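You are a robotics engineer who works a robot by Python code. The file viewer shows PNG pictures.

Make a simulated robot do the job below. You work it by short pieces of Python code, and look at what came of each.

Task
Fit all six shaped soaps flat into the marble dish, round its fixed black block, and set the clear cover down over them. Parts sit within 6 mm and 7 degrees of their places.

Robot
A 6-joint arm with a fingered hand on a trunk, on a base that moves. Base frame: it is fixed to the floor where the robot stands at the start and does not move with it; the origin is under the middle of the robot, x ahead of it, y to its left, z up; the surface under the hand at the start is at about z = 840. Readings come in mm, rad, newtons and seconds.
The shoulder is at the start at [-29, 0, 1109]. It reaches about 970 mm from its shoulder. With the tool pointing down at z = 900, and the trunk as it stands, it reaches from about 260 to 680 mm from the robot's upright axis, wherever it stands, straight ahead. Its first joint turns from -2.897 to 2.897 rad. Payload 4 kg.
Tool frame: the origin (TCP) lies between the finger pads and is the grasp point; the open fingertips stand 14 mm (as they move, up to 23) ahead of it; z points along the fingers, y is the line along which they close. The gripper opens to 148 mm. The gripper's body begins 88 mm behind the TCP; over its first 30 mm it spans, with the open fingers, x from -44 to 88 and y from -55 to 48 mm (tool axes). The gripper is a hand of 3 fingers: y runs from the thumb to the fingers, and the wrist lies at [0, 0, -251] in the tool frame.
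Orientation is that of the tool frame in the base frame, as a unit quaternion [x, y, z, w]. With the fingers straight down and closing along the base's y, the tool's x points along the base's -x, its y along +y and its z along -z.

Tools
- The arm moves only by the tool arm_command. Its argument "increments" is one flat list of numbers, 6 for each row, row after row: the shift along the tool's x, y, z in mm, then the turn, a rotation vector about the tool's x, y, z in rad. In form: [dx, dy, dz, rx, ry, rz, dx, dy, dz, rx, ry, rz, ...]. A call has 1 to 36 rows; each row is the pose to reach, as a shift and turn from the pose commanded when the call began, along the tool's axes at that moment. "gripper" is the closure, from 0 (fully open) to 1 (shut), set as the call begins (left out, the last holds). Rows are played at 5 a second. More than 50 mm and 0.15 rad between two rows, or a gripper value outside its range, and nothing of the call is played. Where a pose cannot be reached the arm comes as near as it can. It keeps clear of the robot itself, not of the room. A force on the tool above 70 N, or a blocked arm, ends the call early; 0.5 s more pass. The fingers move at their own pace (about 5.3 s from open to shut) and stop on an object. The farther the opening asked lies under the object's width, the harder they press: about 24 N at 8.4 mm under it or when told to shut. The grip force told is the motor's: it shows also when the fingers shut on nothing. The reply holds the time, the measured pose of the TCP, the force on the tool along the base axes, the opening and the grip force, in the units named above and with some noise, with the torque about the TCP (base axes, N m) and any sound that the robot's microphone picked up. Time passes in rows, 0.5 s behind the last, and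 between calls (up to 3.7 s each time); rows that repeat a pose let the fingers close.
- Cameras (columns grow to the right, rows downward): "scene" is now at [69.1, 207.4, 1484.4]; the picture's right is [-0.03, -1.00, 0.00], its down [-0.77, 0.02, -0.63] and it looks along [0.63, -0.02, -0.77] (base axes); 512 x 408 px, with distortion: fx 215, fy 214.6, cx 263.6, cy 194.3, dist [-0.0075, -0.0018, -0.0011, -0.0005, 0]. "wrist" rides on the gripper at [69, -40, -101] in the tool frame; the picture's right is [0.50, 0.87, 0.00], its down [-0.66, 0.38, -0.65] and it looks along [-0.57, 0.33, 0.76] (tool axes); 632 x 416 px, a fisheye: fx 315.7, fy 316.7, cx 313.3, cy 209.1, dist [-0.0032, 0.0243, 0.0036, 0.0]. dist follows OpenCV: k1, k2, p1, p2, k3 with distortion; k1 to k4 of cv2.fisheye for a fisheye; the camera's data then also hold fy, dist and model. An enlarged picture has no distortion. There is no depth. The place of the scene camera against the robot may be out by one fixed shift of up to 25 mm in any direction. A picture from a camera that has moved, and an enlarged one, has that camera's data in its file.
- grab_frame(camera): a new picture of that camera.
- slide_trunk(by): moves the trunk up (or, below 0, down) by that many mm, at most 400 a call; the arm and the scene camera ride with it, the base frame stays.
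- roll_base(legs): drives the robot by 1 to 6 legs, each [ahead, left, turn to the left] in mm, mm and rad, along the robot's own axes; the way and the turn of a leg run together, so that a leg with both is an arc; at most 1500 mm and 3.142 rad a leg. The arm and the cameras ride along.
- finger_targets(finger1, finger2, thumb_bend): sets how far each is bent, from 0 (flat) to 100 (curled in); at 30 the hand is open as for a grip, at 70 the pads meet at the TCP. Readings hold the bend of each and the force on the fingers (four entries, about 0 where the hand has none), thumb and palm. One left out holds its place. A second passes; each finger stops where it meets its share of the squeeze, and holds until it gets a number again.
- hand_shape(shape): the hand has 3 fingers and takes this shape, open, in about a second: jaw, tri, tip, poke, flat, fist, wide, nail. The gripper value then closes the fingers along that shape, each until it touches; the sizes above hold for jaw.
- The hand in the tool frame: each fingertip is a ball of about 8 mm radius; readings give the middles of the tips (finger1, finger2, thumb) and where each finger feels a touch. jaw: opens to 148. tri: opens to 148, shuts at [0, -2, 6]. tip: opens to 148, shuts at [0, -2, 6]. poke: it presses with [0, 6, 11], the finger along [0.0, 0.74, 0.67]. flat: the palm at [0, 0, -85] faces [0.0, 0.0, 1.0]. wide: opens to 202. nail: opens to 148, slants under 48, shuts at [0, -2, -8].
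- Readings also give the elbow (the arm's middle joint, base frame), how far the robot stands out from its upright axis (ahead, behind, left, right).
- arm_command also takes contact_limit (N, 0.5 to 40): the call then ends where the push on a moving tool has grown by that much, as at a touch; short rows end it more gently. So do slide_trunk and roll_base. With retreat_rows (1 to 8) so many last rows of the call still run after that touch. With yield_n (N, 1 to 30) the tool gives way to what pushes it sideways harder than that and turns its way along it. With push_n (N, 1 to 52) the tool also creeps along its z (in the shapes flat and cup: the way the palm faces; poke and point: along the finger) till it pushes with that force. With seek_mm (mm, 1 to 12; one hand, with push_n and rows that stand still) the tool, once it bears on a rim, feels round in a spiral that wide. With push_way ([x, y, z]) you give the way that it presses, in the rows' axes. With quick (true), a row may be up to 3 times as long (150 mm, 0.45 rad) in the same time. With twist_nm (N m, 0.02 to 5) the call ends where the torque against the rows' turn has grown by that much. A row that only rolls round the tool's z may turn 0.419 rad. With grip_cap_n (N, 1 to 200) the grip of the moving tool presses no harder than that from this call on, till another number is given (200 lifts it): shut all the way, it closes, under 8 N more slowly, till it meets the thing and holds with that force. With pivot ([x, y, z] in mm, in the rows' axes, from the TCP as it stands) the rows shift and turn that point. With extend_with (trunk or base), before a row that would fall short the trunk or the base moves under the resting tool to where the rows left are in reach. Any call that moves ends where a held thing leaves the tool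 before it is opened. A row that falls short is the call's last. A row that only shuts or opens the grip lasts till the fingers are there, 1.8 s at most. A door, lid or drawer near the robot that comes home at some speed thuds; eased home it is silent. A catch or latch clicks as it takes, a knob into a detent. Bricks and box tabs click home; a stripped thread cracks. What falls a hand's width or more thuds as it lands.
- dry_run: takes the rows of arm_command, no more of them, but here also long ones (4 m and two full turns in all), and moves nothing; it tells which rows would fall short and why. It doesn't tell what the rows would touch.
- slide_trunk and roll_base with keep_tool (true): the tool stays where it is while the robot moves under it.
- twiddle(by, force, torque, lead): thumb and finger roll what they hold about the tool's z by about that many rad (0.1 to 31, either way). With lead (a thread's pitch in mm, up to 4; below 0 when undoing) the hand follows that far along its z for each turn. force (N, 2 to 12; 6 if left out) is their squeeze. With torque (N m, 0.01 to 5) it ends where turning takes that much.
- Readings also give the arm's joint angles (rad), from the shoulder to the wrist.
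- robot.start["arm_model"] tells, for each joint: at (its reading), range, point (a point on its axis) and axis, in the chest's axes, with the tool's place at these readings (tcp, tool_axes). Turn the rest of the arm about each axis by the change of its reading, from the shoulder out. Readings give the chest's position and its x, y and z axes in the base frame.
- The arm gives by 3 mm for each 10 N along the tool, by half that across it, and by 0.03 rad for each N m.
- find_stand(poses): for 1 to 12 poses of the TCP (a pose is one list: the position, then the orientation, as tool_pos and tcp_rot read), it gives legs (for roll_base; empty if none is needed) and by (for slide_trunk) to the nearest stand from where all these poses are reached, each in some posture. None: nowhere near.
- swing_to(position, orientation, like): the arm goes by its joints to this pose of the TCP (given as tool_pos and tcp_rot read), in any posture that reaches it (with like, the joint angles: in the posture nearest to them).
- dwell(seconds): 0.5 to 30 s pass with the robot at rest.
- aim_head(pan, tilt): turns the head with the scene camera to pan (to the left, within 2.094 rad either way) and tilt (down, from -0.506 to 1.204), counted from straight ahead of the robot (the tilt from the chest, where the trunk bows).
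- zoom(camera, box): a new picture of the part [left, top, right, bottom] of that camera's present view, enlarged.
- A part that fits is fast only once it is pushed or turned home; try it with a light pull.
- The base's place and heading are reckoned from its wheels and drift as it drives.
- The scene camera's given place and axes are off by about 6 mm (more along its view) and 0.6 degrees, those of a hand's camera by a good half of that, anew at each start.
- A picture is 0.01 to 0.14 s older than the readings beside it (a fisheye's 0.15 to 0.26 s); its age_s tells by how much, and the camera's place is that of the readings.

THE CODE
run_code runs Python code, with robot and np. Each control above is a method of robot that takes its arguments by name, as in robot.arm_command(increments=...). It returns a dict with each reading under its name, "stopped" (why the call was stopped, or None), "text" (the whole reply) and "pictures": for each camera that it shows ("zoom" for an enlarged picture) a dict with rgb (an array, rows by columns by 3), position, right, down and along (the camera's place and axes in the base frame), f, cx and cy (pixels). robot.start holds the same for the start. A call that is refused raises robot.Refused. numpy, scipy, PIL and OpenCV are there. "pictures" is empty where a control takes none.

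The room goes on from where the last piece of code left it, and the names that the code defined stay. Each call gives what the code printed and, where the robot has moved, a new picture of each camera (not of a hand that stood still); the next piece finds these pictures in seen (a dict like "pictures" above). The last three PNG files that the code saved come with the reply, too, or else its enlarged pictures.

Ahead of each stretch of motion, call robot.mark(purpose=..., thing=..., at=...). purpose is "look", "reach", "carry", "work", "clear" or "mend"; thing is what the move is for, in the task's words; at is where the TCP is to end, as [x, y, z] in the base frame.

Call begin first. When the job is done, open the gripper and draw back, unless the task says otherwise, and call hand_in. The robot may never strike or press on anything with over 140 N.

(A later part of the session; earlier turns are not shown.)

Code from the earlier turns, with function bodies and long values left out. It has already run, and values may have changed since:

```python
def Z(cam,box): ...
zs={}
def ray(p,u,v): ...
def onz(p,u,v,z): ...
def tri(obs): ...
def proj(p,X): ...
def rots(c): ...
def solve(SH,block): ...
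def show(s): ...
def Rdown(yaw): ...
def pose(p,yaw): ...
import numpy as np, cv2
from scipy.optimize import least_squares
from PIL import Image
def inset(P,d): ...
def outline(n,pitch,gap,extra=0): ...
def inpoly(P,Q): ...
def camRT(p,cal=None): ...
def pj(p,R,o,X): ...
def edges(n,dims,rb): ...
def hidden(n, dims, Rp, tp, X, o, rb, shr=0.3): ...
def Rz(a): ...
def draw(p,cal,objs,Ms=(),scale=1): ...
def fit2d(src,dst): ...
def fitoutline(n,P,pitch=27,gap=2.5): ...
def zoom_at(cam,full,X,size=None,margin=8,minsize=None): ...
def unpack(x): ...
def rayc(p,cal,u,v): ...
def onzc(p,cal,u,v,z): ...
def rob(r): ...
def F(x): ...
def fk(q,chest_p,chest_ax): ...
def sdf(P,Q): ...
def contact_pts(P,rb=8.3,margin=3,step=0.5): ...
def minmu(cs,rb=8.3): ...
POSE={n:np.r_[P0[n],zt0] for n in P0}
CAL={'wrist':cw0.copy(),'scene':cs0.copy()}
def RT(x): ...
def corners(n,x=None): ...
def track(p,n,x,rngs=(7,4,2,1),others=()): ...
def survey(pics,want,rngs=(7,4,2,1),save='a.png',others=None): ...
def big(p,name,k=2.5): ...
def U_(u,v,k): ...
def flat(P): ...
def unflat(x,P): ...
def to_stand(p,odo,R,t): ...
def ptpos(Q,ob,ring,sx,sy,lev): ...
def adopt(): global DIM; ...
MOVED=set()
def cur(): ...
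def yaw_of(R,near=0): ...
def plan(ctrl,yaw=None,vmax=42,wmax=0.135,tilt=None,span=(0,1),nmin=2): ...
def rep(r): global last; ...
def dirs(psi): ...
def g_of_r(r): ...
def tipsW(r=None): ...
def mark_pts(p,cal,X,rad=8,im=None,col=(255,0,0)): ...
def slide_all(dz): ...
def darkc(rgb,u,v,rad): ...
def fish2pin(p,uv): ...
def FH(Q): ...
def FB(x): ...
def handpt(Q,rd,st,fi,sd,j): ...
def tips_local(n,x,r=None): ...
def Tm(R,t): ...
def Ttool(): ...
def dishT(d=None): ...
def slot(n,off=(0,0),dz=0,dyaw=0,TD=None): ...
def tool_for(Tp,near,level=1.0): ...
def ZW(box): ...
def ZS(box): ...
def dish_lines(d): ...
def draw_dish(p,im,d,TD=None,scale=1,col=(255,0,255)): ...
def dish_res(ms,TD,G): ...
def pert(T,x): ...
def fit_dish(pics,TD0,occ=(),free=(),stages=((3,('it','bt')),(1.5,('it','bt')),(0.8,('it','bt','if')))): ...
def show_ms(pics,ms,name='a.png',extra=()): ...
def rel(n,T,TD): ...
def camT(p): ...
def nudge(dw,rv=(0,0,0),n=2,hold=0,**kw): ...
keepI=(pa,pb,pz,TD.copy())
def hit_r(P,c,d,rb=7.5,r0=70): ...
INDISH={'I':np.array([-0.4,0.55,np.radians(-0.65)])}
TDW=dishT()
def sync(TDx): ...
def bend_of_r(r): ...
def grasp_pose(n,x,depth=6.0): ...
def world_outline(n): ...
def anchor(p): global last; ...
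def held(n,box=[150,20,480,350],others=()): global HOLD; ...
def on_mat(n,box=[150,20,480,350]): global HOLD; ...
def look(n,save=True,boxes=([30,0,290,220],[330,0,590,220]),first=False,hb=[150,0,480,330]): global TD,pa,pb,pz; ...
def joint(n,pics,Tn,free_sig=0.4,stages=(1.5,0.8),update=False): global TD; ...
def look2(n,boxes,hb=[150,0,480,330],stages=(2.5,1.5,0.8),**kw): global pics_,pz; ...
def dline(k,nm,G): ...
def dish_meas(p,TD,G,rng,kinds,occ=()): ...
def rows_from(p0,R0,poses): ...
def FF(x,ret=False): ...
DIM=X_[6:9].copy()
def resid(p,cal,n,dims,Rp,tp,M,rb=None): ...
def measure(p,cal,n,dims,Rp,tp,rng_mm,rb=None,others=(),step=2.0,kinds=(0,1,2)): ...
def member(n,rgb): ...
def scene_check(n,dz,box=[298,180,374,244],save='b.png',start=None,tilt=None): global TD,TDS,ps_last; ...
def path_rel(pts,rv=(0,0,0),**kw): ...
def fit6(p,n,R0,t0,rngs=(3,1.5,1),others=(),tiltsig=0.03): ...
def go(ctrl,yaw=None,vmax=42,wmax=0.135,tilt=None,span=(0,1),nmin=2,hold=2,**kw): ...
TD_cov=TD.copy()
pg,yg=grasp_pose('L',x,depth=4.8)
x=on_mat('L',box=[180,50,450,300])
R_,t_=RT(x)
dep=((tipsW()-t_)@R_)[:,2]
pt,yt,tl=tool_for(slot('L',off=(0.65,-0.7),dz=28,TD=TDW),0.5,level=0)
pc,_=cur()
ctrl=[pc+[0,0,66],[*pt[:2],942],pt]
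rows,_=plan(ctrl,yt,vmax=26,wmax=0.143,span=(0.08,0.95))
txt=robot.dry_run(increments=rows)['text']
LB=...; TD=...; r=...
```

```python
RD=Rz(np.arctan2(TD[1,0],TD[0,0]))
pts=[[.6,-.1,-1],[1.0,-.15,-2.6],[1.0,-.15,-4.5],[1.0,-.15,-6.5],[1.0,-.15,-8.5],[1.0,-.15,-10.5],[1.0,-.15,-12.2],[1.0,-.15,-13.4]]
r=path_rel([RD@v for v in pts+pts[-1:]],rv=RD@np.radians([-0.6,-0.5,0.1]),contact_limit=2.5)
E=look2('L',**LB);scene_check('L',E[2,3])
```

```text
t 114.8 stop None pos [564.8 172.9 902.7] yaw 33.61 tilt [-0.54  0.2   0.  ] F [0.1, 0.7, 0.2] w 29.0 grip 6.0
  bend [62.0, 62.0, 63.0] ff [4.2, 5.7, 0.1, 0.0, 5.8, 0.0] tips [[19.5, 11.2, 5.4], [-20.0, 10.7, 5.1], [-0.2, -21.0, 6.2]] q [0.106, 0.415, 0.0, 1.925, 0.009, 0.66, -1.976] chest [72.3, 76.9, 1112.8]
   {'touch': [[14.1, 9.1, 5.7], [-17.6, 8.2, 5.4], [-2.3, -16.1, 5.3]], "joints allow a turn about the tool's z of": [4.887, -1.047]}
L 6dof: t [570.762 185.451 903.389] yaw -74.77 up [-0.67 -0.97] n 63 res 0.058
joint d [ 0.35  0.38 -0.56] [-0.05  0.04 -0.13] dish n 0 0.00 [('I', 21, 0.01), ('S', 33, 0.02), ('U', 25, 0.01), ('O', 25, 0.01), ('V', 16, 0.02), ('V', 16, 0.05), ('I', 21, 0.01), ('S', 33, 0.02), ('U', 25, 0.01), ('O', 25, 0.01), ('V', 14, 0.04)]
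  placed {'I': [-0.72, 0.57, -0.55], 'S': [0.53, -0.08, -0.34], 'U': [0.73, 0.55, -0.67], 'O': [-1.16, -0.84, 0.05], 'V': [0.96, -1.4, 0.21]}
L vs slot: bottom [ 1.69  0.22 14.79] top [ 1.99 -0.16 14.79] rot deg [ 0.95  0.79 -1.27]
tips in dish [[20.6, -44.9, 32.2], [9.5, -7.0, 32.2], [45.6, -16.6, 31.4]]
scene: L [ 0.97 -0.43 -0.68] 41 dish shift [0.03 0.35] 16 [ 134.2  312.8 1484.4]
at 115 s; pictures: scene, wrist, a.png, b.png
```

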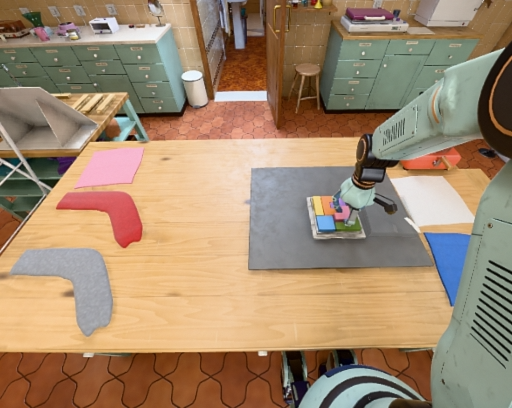

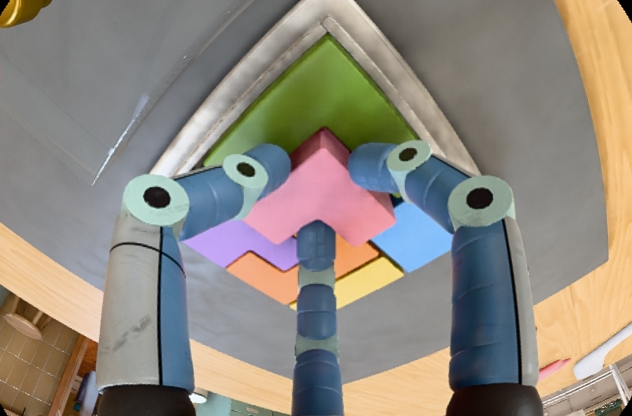

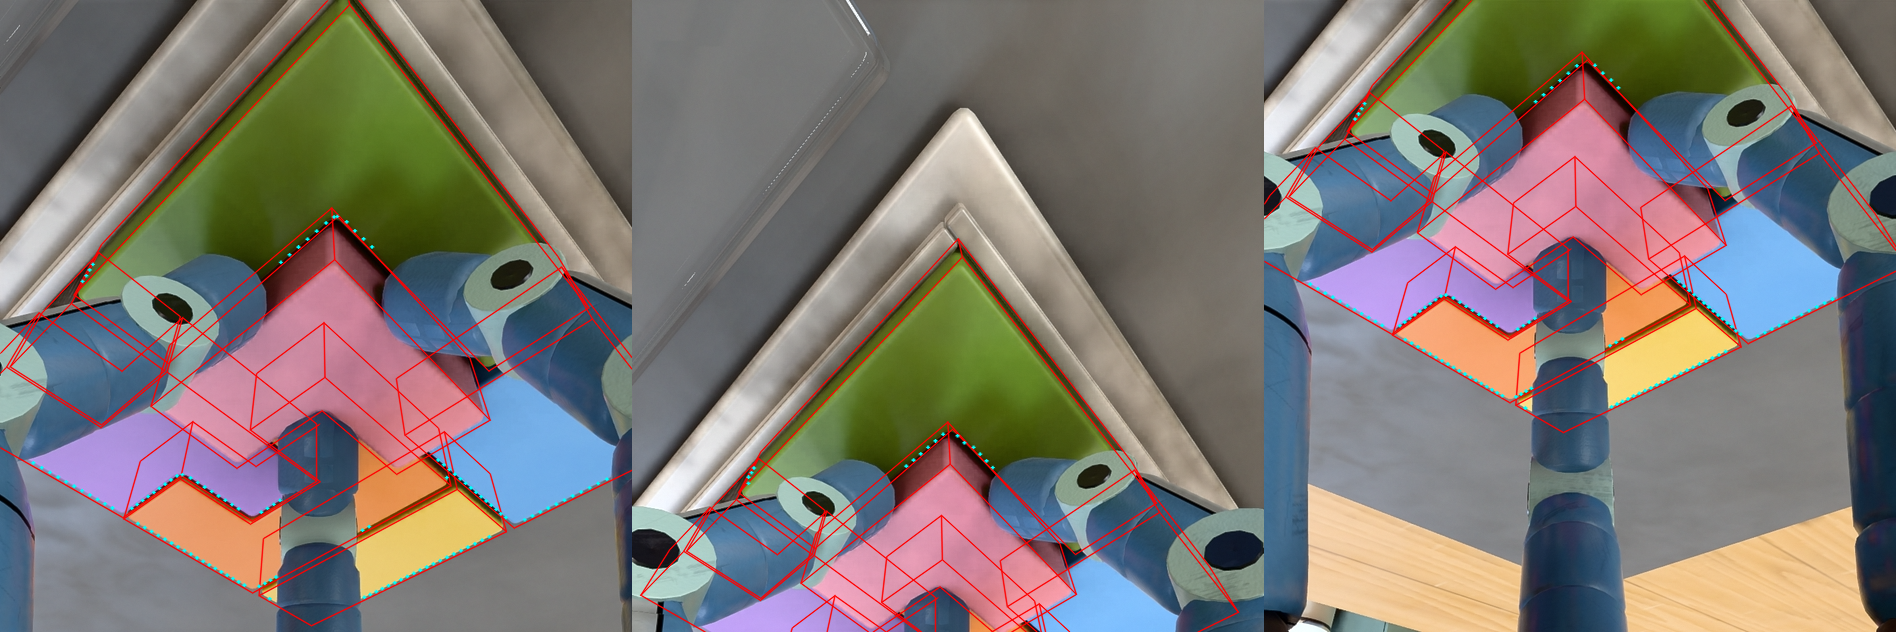

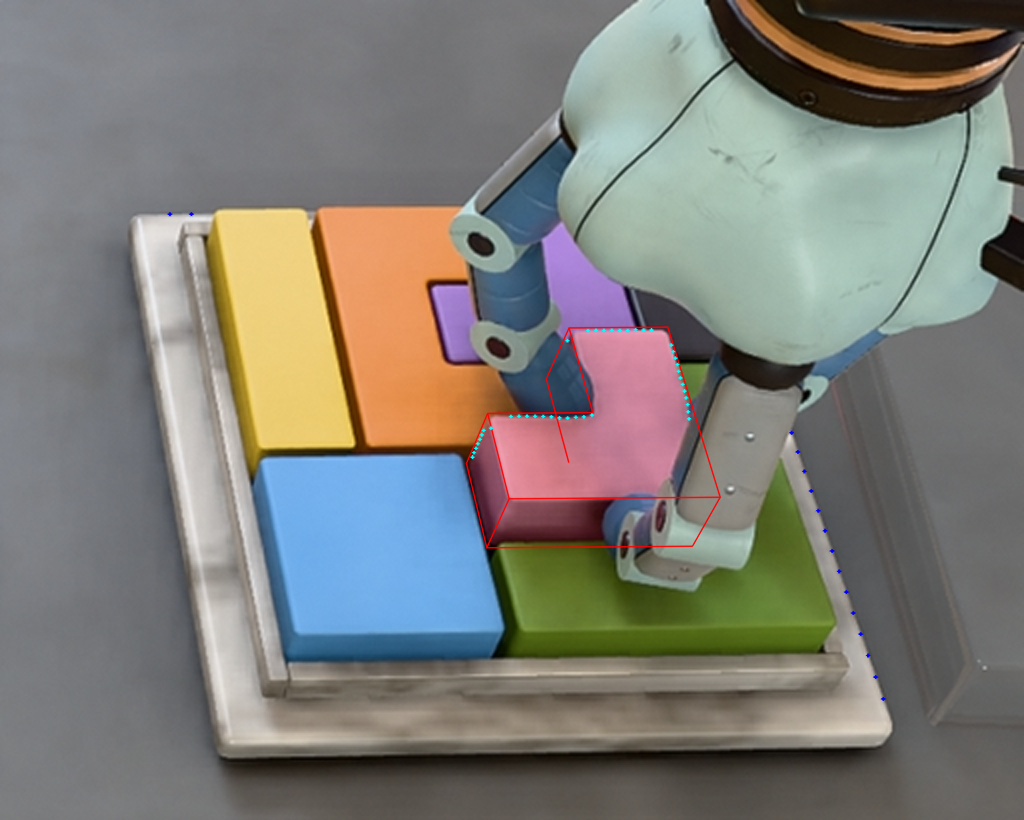

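```python
pc,_=cur();robot.mark(purpose='clear',thing='pink L soap',at=(pc+[0,0,30]).tolist())
r=robot.arm_command(increments=[0]*6,gripper=g_of_r(28));rep(r)
HOLD=np.linalg.inv(Ttool())@slot('L',off=(1,-0.4),TD=TD)
try:
    E=look2('L',**LB);scene_check('L',0,start=[1,-.4,0])
except Exception as e: print(e)
```

```text
t 116.1 stop None pos [564.7 172.9 902.9] yaw 33.61 tilt [-0.54  0.2   0.  ] F [0.3, -0.6, -0.1] w 38.9 grip 0.2
  bend [60.0, 60.0, 60.0] ff [0.1, 0.1, 0.0, 0.0, 0.0, 0.1] tips [[23.6, 13.7, 6.0], [-23.5, 14.2, 5.8], [0.0, -28.4, 5.5]] q [0.106, 0.415, 0.0, 1.925, 0.009, 0.66, -1.976] chest [72.2, 76.9, 1112.8]
   {'mean force': [0.13, -0.3, -0.35], "joints allow a turn about the tool's z of": [4.887, -1.047]}
L 6dof: t [570.815 185.567 889.338] yaw -73.78 up [0.11 0.17] n 55 res 0.014
joint d [-0.1   0.11  0.08] [-0.07  0.04  0.06] dish n 0 0.00 [('I', 21, 0.01), ('S', 35, 0.02), ('U', 27, 0.01), ('O', 31, 0.01), ('V', 15, 0.01), ('U', 3, 0.08), ('O', 4, 0.01), ('V', 15, 0.02), ('I', 21, 0.01), ('S', 35, 0.02), ('U', 29, 0.01), ('O', 32, 0.01), ('V', 15, 0.02)]
  placed {'I': [-0.7, 0.52, -0.58], 'S': [0.62, -0.28, -0.39], 'U': [0.78, 0.4, -0.74], 'O': [-1.18, -0.97, 0.02], 'V': [0.83, -0.87, 0.05]}
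L vs slot: bottom [ 2.04 -0.06  0.65] top [ 2.02 -0.02  0.65] rot deg [-0.1  -0.07 -0.33]
tips in dish [[19.4, -49.7, 31.7], [5.2, -4.8, 31.5], [52.8, -14.9, 32.3]]
scene: L [ 1.61 -0.21  0.07] 32 dish shift [0.09 0.37] 16 [ 134.2  312.8 1484.4]
at 116 s; pictures: scene, wrist, a.png, b.png
```

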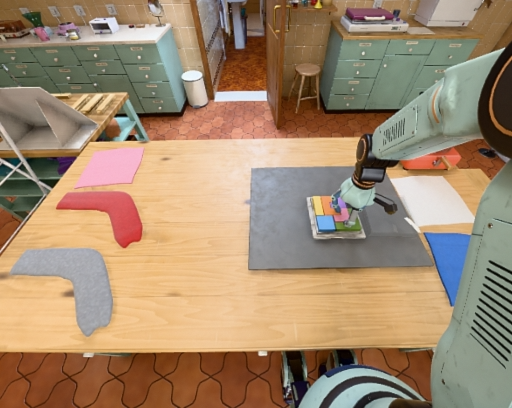

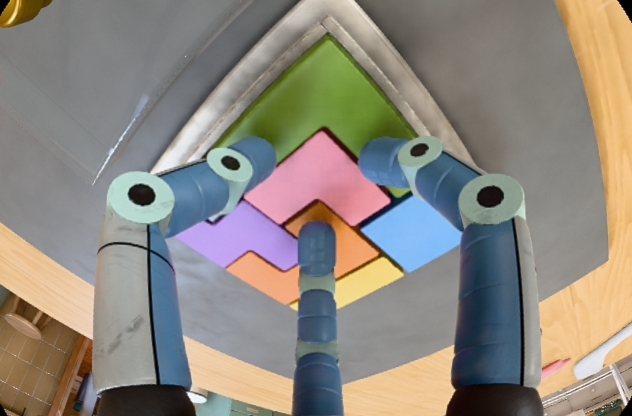

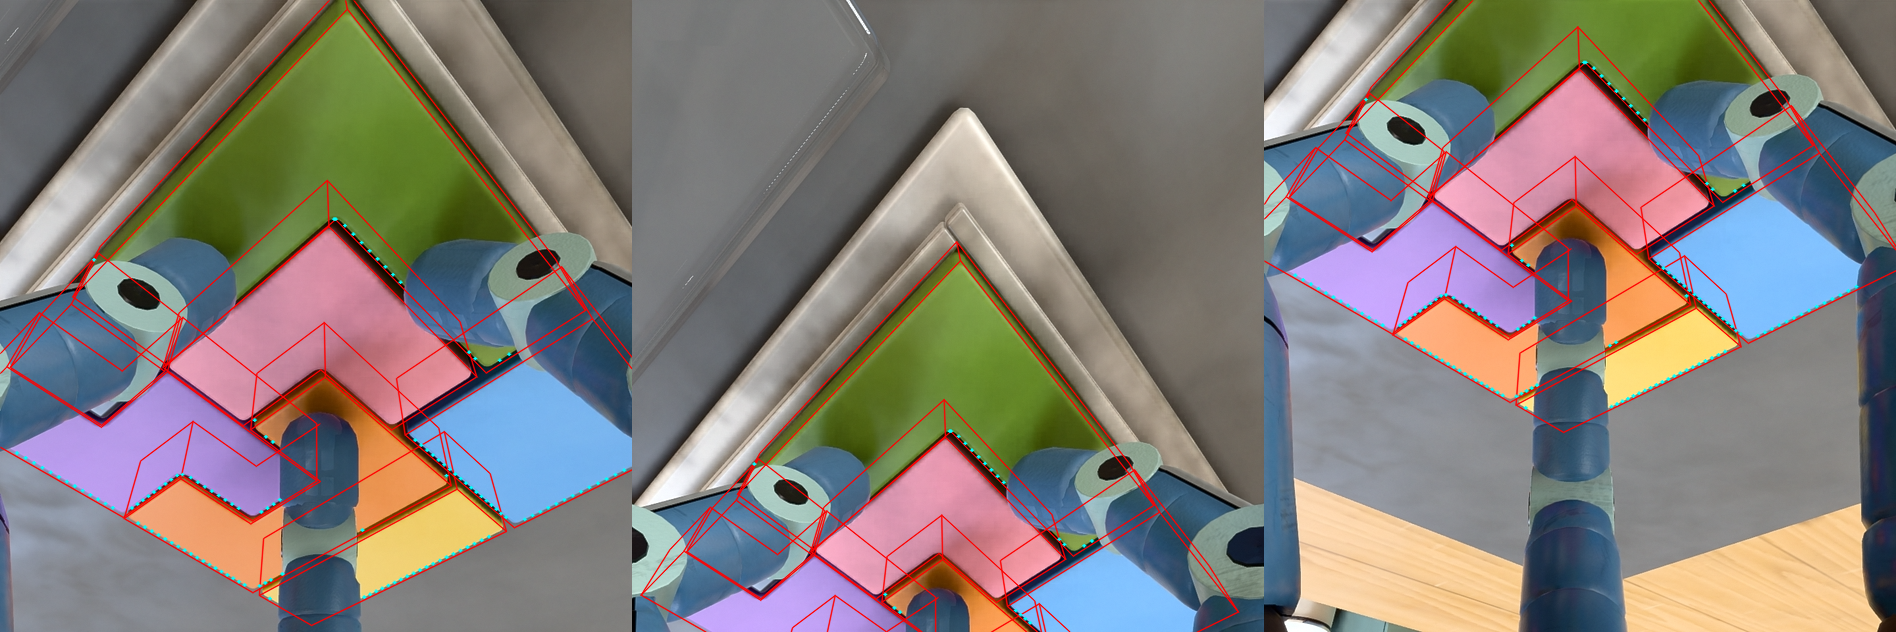

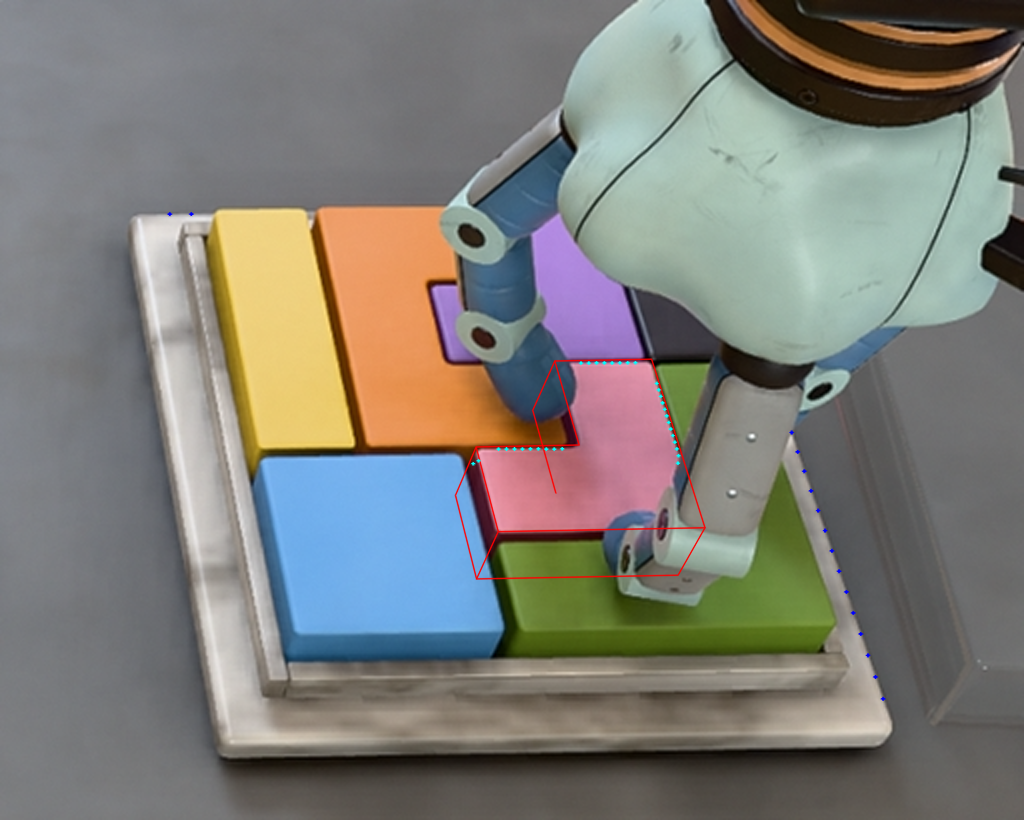

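```python
INDISH['L']=np.array([1.7,-0.1,np.radians(-0.1)]);MOVED.add('L')
def knob_contour(p,near=None):
    hsv=cv2.cvtColor(cv2.GaussianBlur(p['rgb'],(0,0),0.7),cv2.COLOR_RGB2HSV)
    m=((hsv[...,0]>=10)&(hsv[...,0]<=32)&(hsv[...,1]>120)&(hsv[...,2]>25)).astype(np.uint8)
    m=cv2.morphologyEx(m,cv2.MORPH_CLOSE,np.ones((5,5),np.uint8))
    cs,_=cv2.findContours(m,cv2.RETR_EXTERNAL,cv2.CHAIN_APPROX_NONE)
    uv=pj(p,*camRT(p,CAL[p['cam']]),near if near is not None else [623,35,895])[0][0]
    c=max(cs,key=lambda c:cv2.pointPolygonTest(c,tuple(map(float,uv)),True));return c[:,0].astype(float)
ANG=np.linspace(0,2*np.pi,48,endpoint=False);DIRS=np.c_[np.cos(ANG),np.sin(ANG)]
def knob_pts(K):
    x,y,z0,z1,z2,R,r=K;rb=2.0;a=np.linspace(0,2*np.pi,90,endpoint=False);P=[]
    prof=[(r,z0)]+[(R-rb+rb*np.cos(t),z2-rb+rb*np.sin(t)) for t in np.linspace(0,np.pi/2,5)]+[(R-rb+rb*np.cos(t),z1+rb-rb*np.sin(t)) for t in np.linspace(0,np.pi/2,5)]
    return np.concatenate([np.c_[x+q*np.cos(a),y+q*np.sin(a),np.full(90,z)] for q,z in prof])
KV=[(p,(knob_contour(p)@DIRS.T).max(0)+0.5) for p in (zs['s1_cover'],zs['w_knob'],zs['w_knob2'])]
def knob_res(K,views):
    r=[]
    for p,h in views:
        uv,dp=pj(p,*camRT(p,CAL[p['cam']]),knob_pts(K));r.append(((uv@DIRS.T).max(0)-h)*dp.mean()/p['f'])
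    return r
def FK(x):
    return np.r_[np.concatenate([knob_res(x[:7]+np.r_[x[7+3*i:9+3*i],[x[9+3*i]]*3,0,0],[v])[0] for i,v in enumerate(KV)])/0.5,x[7:]/1.0]
sol=least_squares(FK,np.r_[623,35,883,891,903,11,7,np.zeros(9)]);KN=sol.x[:7];print(KN,sol.x[7:],np.abs(sol.fun[:-9]).mean()*.5)
def enh(im,lo=70,hi=150): return np.clip((im.astype(float)-lo)*255/(hi-lo),0,255).astype(np.uint8)
zs['w_cov3']=ZW([0,0,270,210]);TD_cov3=TD.copy()
Image.fromarray(cv2.resize(enh(zs['w_cov3']['rgb']),None,fx=2,fy=2,interpolation=cv2.INTER_CUBIC)).save('a.png')
Image.fromarray(cv2.resize(enh(zs['w_cov']['rgb']),None,fx=2,fy=2,interpolation=cv2.INTER_CUBIC)).save('b.png')
Image.fromarray(cv2.resize(enh(zs['w_cov2']['rgb'],70,170),None,fx=2,fy=2,interpolation=cv2.INTER_CUBIC)).save('c.png')
```

```text
[623.402  34.733 884.485 893.442 908.195  12.737   8.863] [ 0.069  0.561 -0.144 -0.577  0.433 -0.448  0.507 -0.994  0.592] 0.07622409406934165
at 116 s; pictures: a.png, b.png, c.png
```

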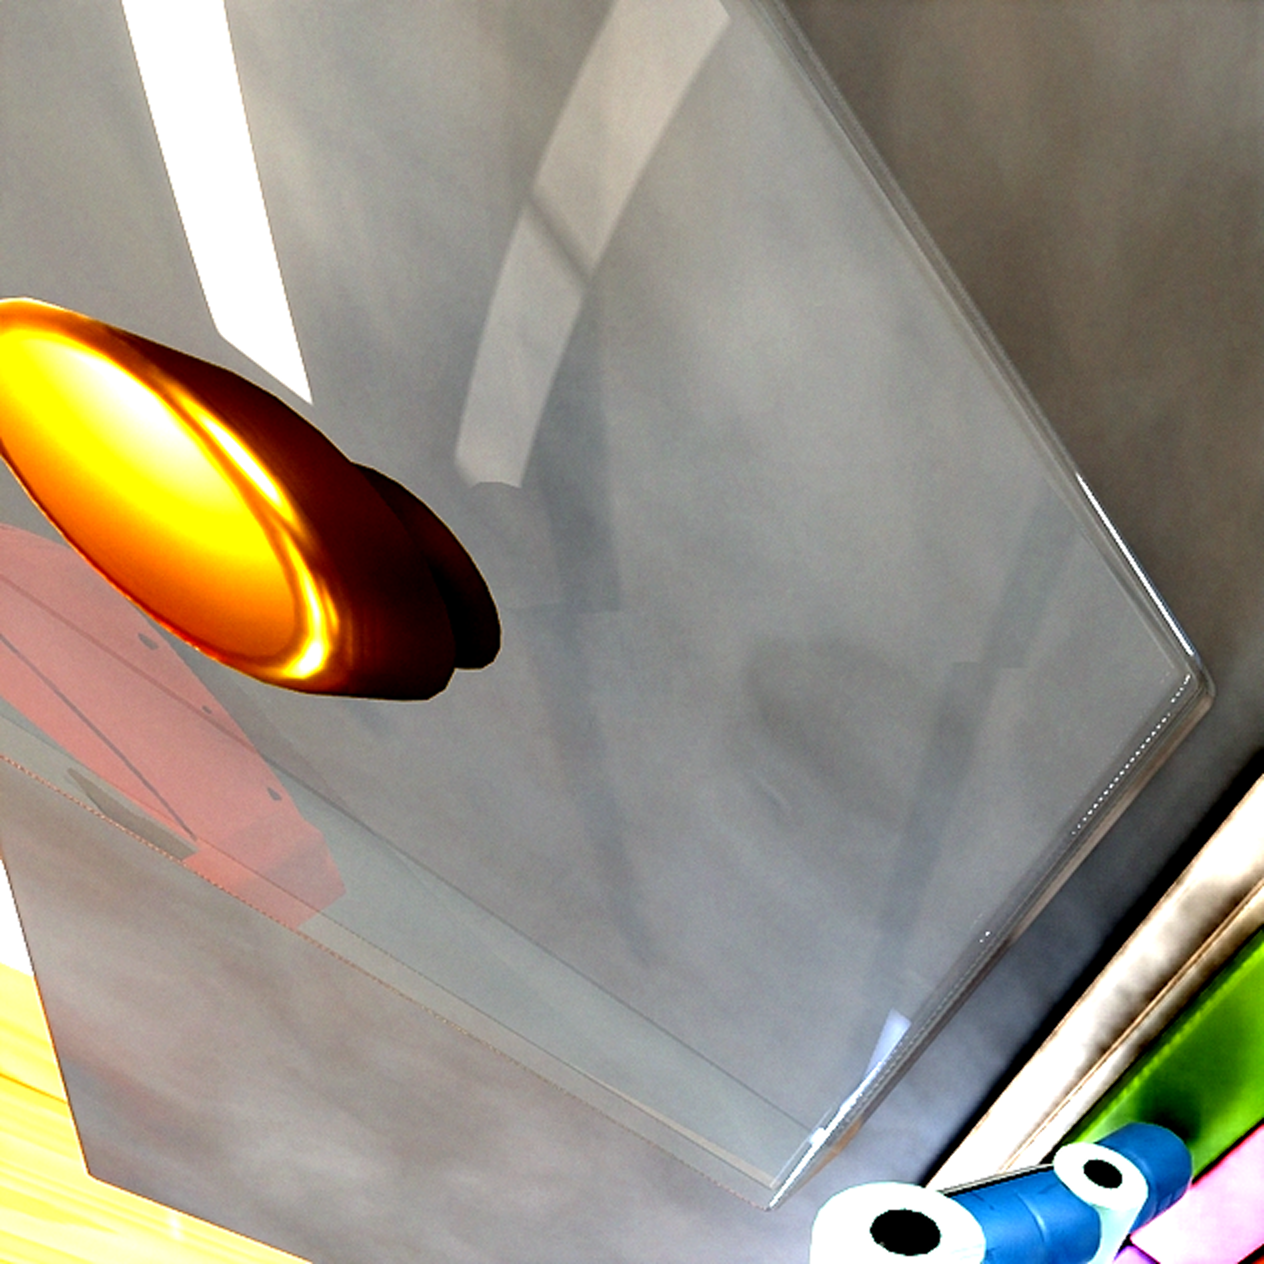

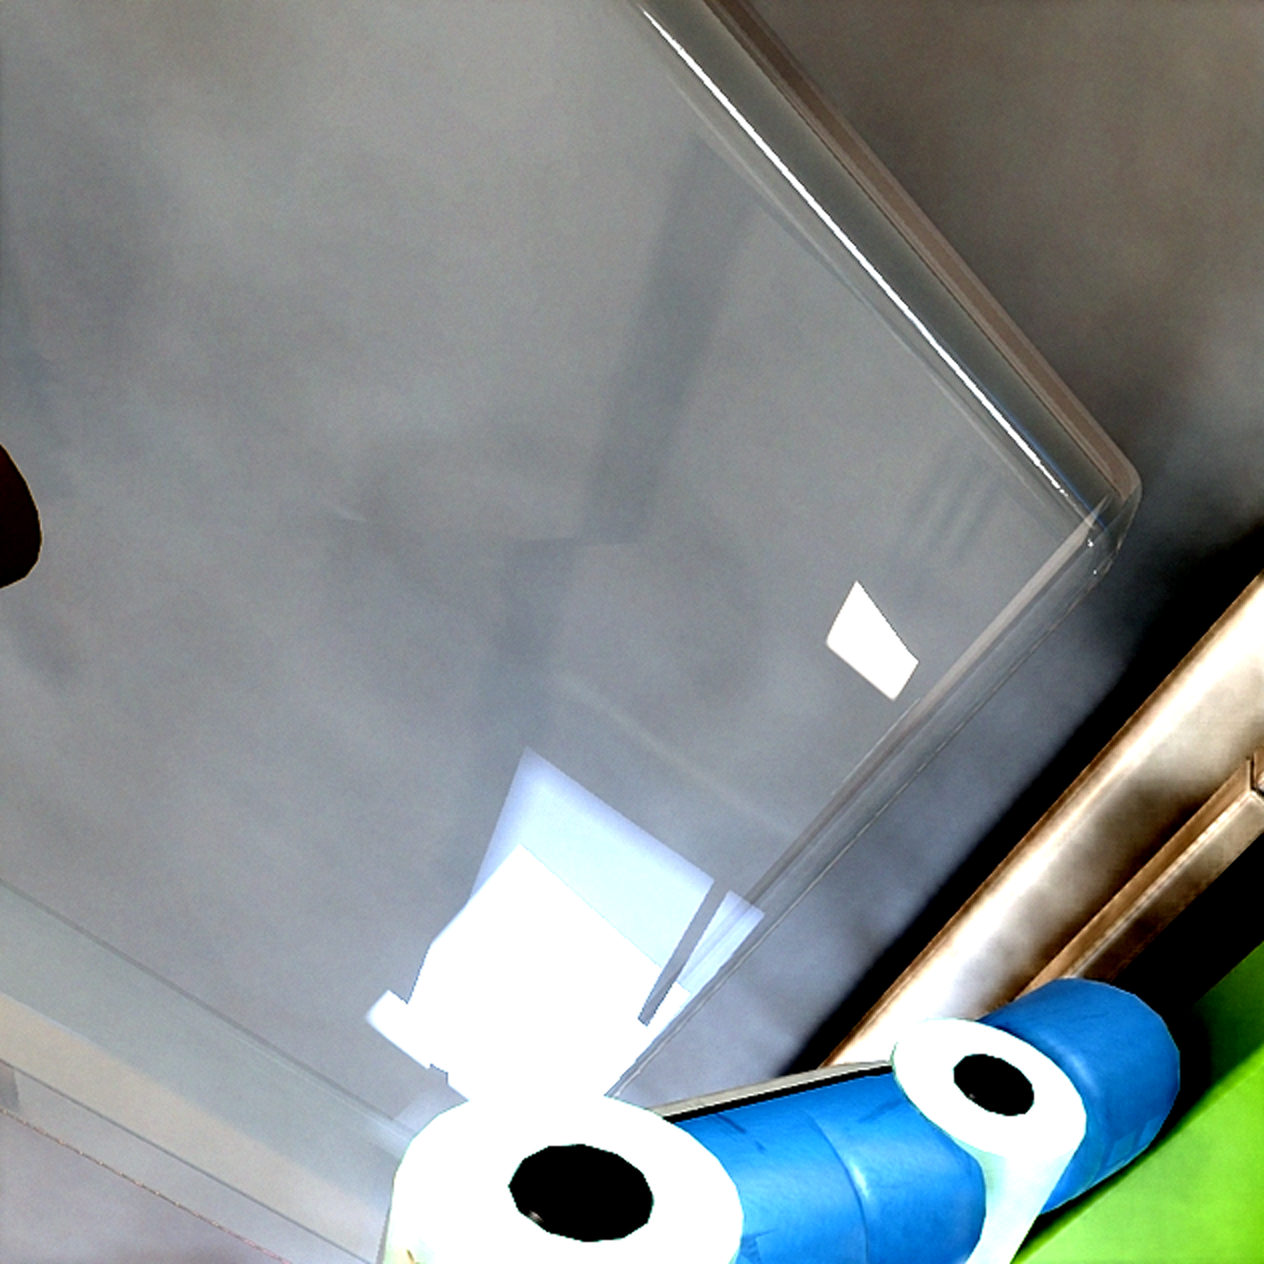

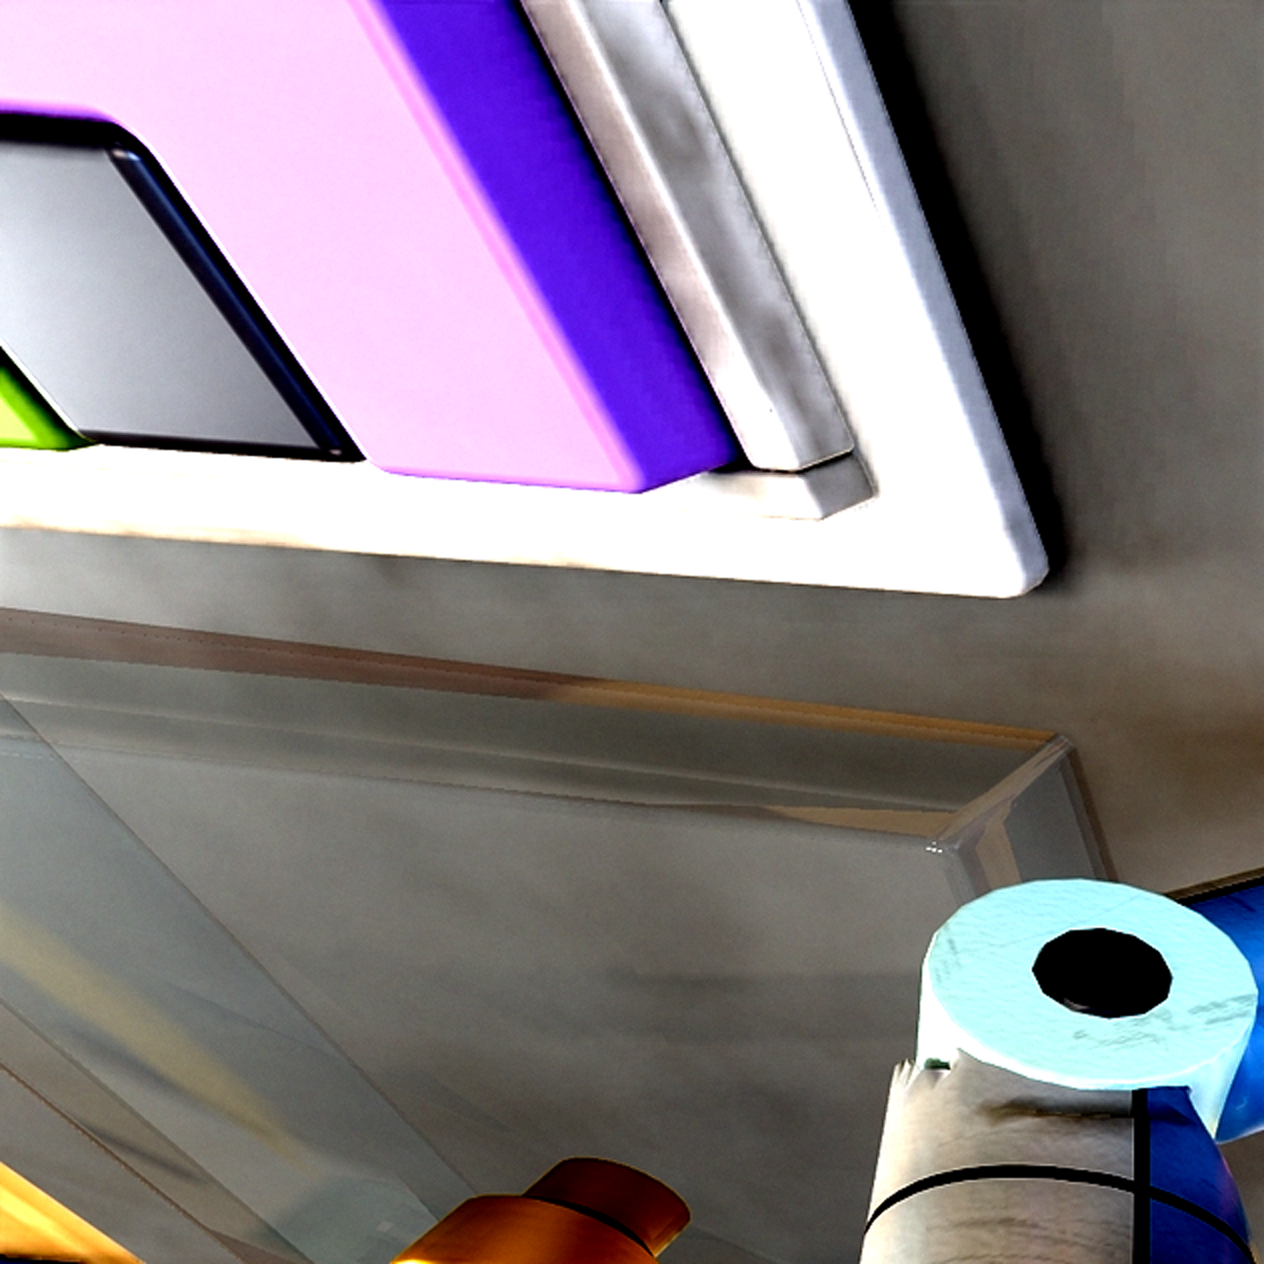

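```python
# side k: 0 right, 1 far, 2 left, 3 near
CE=[('w_cov3',1,'top',[(0,757),(767,1210)]),('w_cov3',2,'bot',[(1213,700),(865,1130)]),('w_cov3',3,'bot',[(775,0),(1205,670)]),
    ('w_cov',3,'bot',[(750,0),(1135,472)]),('w_cov',2,'top',[(1110,570),(618,1096)]),('w_cov',1,'top',[(0,1110),(290,1264)]),
    ('w_cov2',2,'bot',[(0,607),(1058,732)]),('w_cov2',1,'bot',[(1075,745),(1115,880)]),('w_cov2',3,'top',[(0,1062),(240,1264)])]
sh={'w_cov':sol.x[10:13],'w_cov2':sol.x[13:16]};sh['w_cov3']=sh['w_cov']+(TD_cov3-TD_cov)[:3,3]
def cov_res(p,k,lev,uv,T,a,H,rb=1.2):
    R=Rz(k*np.pi/2);z=-rb if lev=='top' else -H+rb
    A=R@[a-rb,-a,z];e=R@[0,1,0];no=R@[1,0,0]+[0,0,1 if lev=='top' else -1]
    o,d=rayc(p,CAL[p['cam']],*uv);ol=(o-T[:3,3])@T[:3,:3];d=d@T[:3,:3]
    nn=np.cross(e,d);nn/=np.linalg.norm(nn);nn*=np.sign(nn@no)
    return (ol-A)@nn-rb
def FC(x):
    r=[]
    for key,k,lev,pts in CE:
        T=Tm(Rz(x[0]),KN[:3]+sh[key]+(np.r_[x[3:6]] if key=='w_cov3' else 0))
        r+=[cov_res(zs[key],k,lev,U_(*q,2),T,x[1],x[2]) for q in pts]
    return np.r_[r,(x[2]-30.5)*.5,x[3:]*.3]
s2=least_squares(FC,[-1.34,75,30,0,0,0]);COV=s2.x[:3];print(np.degrees(COV[0]),s2.x,s2.fun.round(2))
Tc=Tm(Rz(COV[0]),KN[:3]+sh['w_cov'])
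for nm,key,q,z in [('near inner bottom?','w_cov',(705,0),-COV[2]),('near inner bottom?','w_cov',(1118,497),-COV[2]),('far inner bottom','w_cov',(0,880),-COV[2]),('far inner bottom','w_cov',(370,1110),-COV[2])]:
    print(nm,(onzc(zs[key],CAL['wrist'],*U_(*q,2),Tc[2,3]+z)-Tc[:3,3])@Tc[:3,:3])
# dish outer wall, from the close view over the bar
pb0=keepI[1];T0=keepI[3]
for q in [(1597-1264,100),(1500-1264,235),(1420-1264,345)]:
    print((onzc(pb0,CAL['wrist'],*q,T0[2,3]+9.2)-T0[:3,3])@T0[:3,:3])
Image.fromarray(draw_dish(pb0,cv2.resize(pb0['rgb'],None,fx=2,fy=2,interpolation=cv2.INTER_CUBIC),[0,0,0,0,9.2,65.7,70.1,81.35],TD=T0,scale=2)).save('a.png')
```

```text
-76.59685137675122 [-1.337 74.791 30.932  0.252  0.847 -0.944] [ 0.18 -0.28 -0.36  0.43 -0.07 -0.04  0.22 -0.36  0.28 -0.04 -0.1  -0.16  0.32 -0.06  0.22 -0.21 -0.48  0.31  0.22  0.08  0.25 -0.28]
near inner bottom? [-21.52  -71.803 -30.932]
near inner bottom? [-73.085 -71.111 -30.932]
far inner bottom [ -3.955  73.348 -30.932]
far inner bottom [-53.041  74.208 -30.932]
[-70.075 -70.318   8.717]
[-71.203 -48.848   8.795]
[-72.235 -25.503   8.88 ]
at 116 s; pictures: a.png
```

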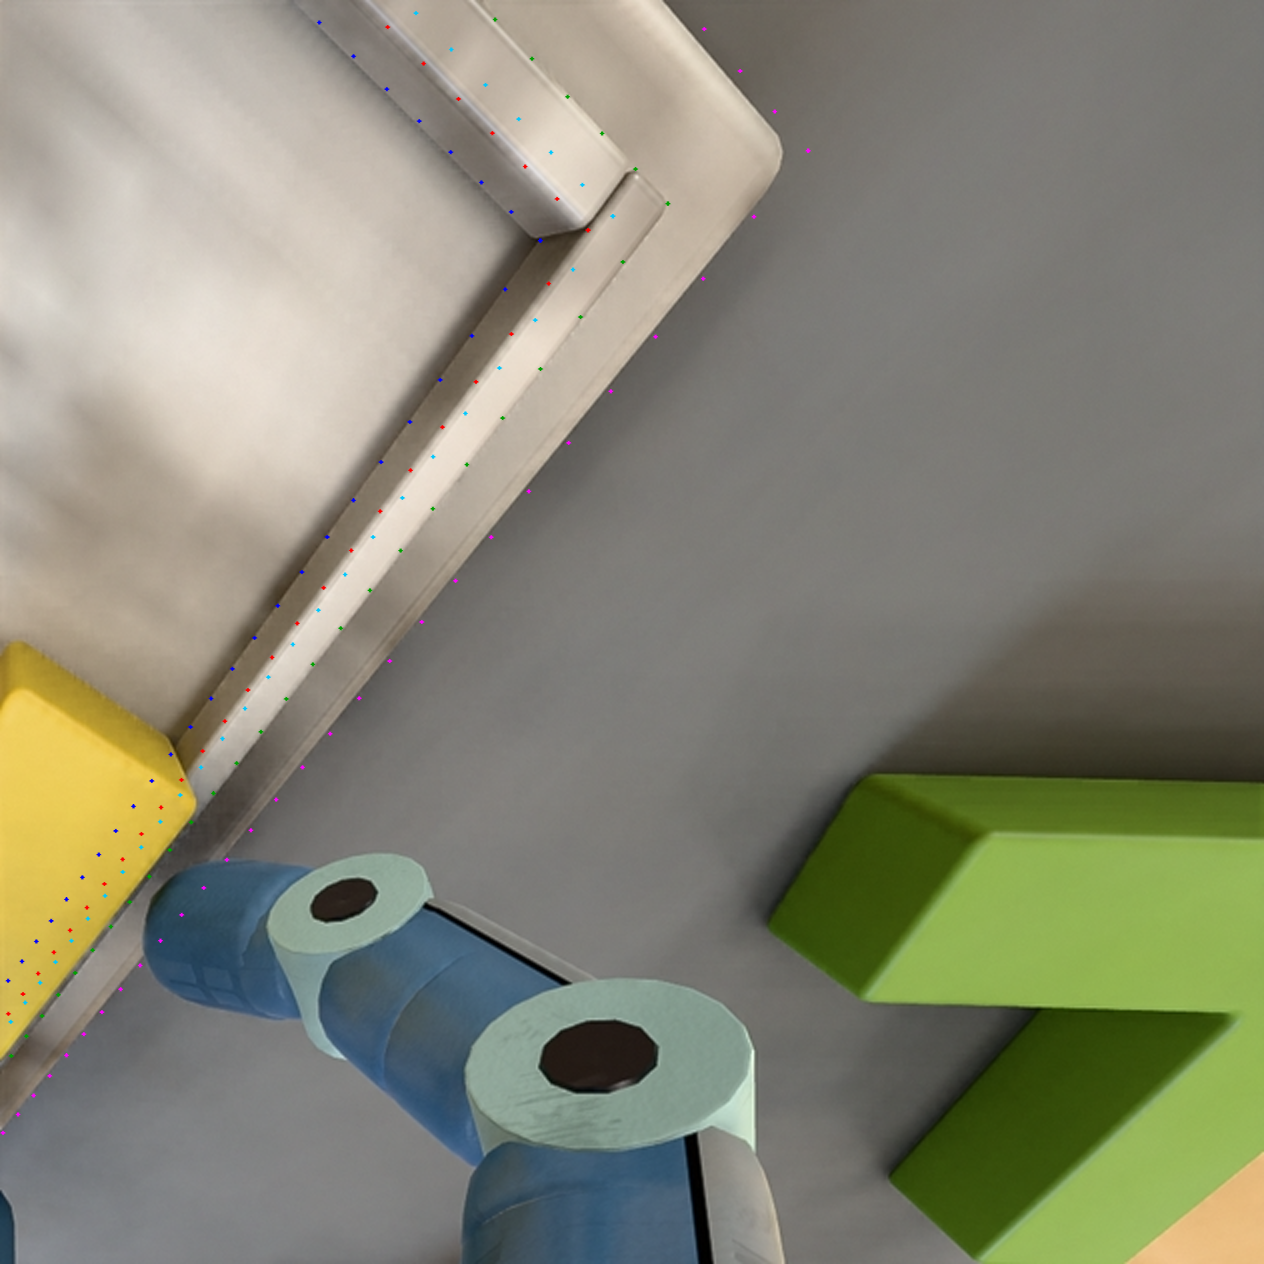

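```python
pc,_=cur();pg=np.r_[KN[:2],906.6];yg=np.radians(30)
robot.mark(purpose='reach',thing='clear cover',at=pg.tolist())
r=go([pc+[0,0,45],[*pg[:2],952],pg+[0,0,24]],yg,vmax=28,span=(0.1,0.95),hold=1)
```

```text
t 118.3 stop None pos [623.1  34.  931.6] yaw 30.63 tilt [0.13 0.39 0.  ] F [-0.1, -0.2, 0.1] w 39.1 grip 0.0
  bend [59.0, 60.0, 60.0] ff [0.1, 0.1, 0.0, 0.1, 0.0, 0.1] tips [[23.6, 13.7, 6.0], [-23.5, 14.2, 5.8], [0.0, -28.4, 5.5]] q [0.407, 0.485, 0.0, 1.705, 0.08, 0.826, -2.267] chest [72.2, 76.9, 1112.8]
   {"joints allow a turn about the tool's z of": [5.236, -0.698]}
  rows 10 aim [623.402  34.733 930.6  ] 30.00
at 118 s; pictures: scene, wrist
```

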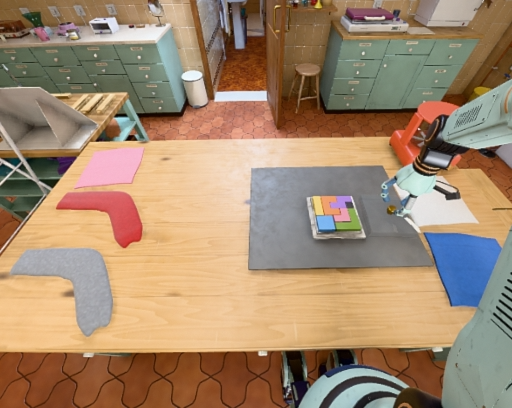

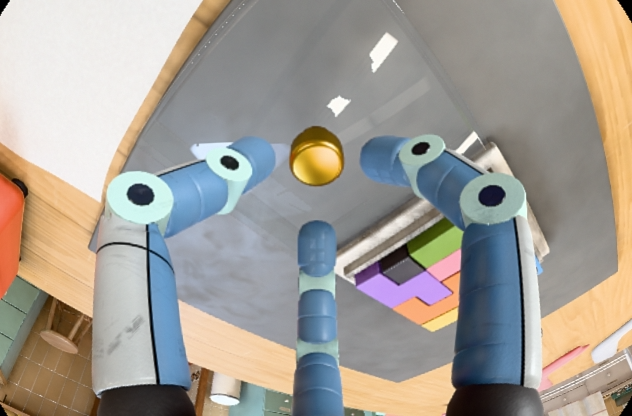

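```python
ps=ZS([304,186,370,242]);big(ps,'b.png',2.5)
for m in 'IUSOVL': scene_check(m,0,save=None,start=INDISH[m])
def knob_now(box=[270,105,365,205],c=None):
    p=ZW(box);anchor(p);c=KN[:3] if c is None else c;v=[(p,(knob_contour(p,c+[0,0,16])@DIRS.T).max(0)+0.5)]
    K=lambda d:KN+np.r_[(c+d-KN[:3])[:2],[(c+d-KN[:3])[2]]*3,0,0]
    s_=least_squares(lambda d:np.r_[rob(knob_res(K(d),v)[0]/0.3),d/1.5],np.zeros(3));print('knob',c+s_.x,np.abs(knob_res(K(s_.x),v)[0]).mean(),'tool',cur()[0])
    return c+s_.x
kc=knob_now()
pc1=ZW([130,0,510,300]);Image.fromarray(cv2.resize(enh(pc1['rgb'],80,180),None,fx=2,fy=2,interpolation=cv2.INTER_CUBIC)).save('a.png')
```

```text
scene: I [-0.59  0.67 -0.66] 44 dish shift [0.09 0.37] 27 [ 134.1  312.8 1484.4]
scene: U [ 1.02  0.41 -0.96] 46 dish shift [0.09 0.36] 27 [ 134.1  312.8 1484.4]
scene: S [ 1.02 -0.24  0.11] 41 dish shift [0.09 0.37] 27 [ 134.1  312.8 1484.4]
scene: O [-1.11 -1.34 -0.06] 49 dish shift [0.09 0.36] 27 [ 134.1  312.8 1484.4]
scene: V [ 1.19 -1.35  0.26] 74 dish shift [0.09 0.37] 27 [ 134.1  312.8 1484.4]
scene: L [ 1.57 -0.1  -0.18] 41 dish shift [0.09 0.36] 27 [ 134.1  312.8 1484.4]
knob [622.867  35.054 885.427] 0.03547121850002302 tool [622.058  34.071 931.722]
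at 118 s; pictures: b.png, a.png
```

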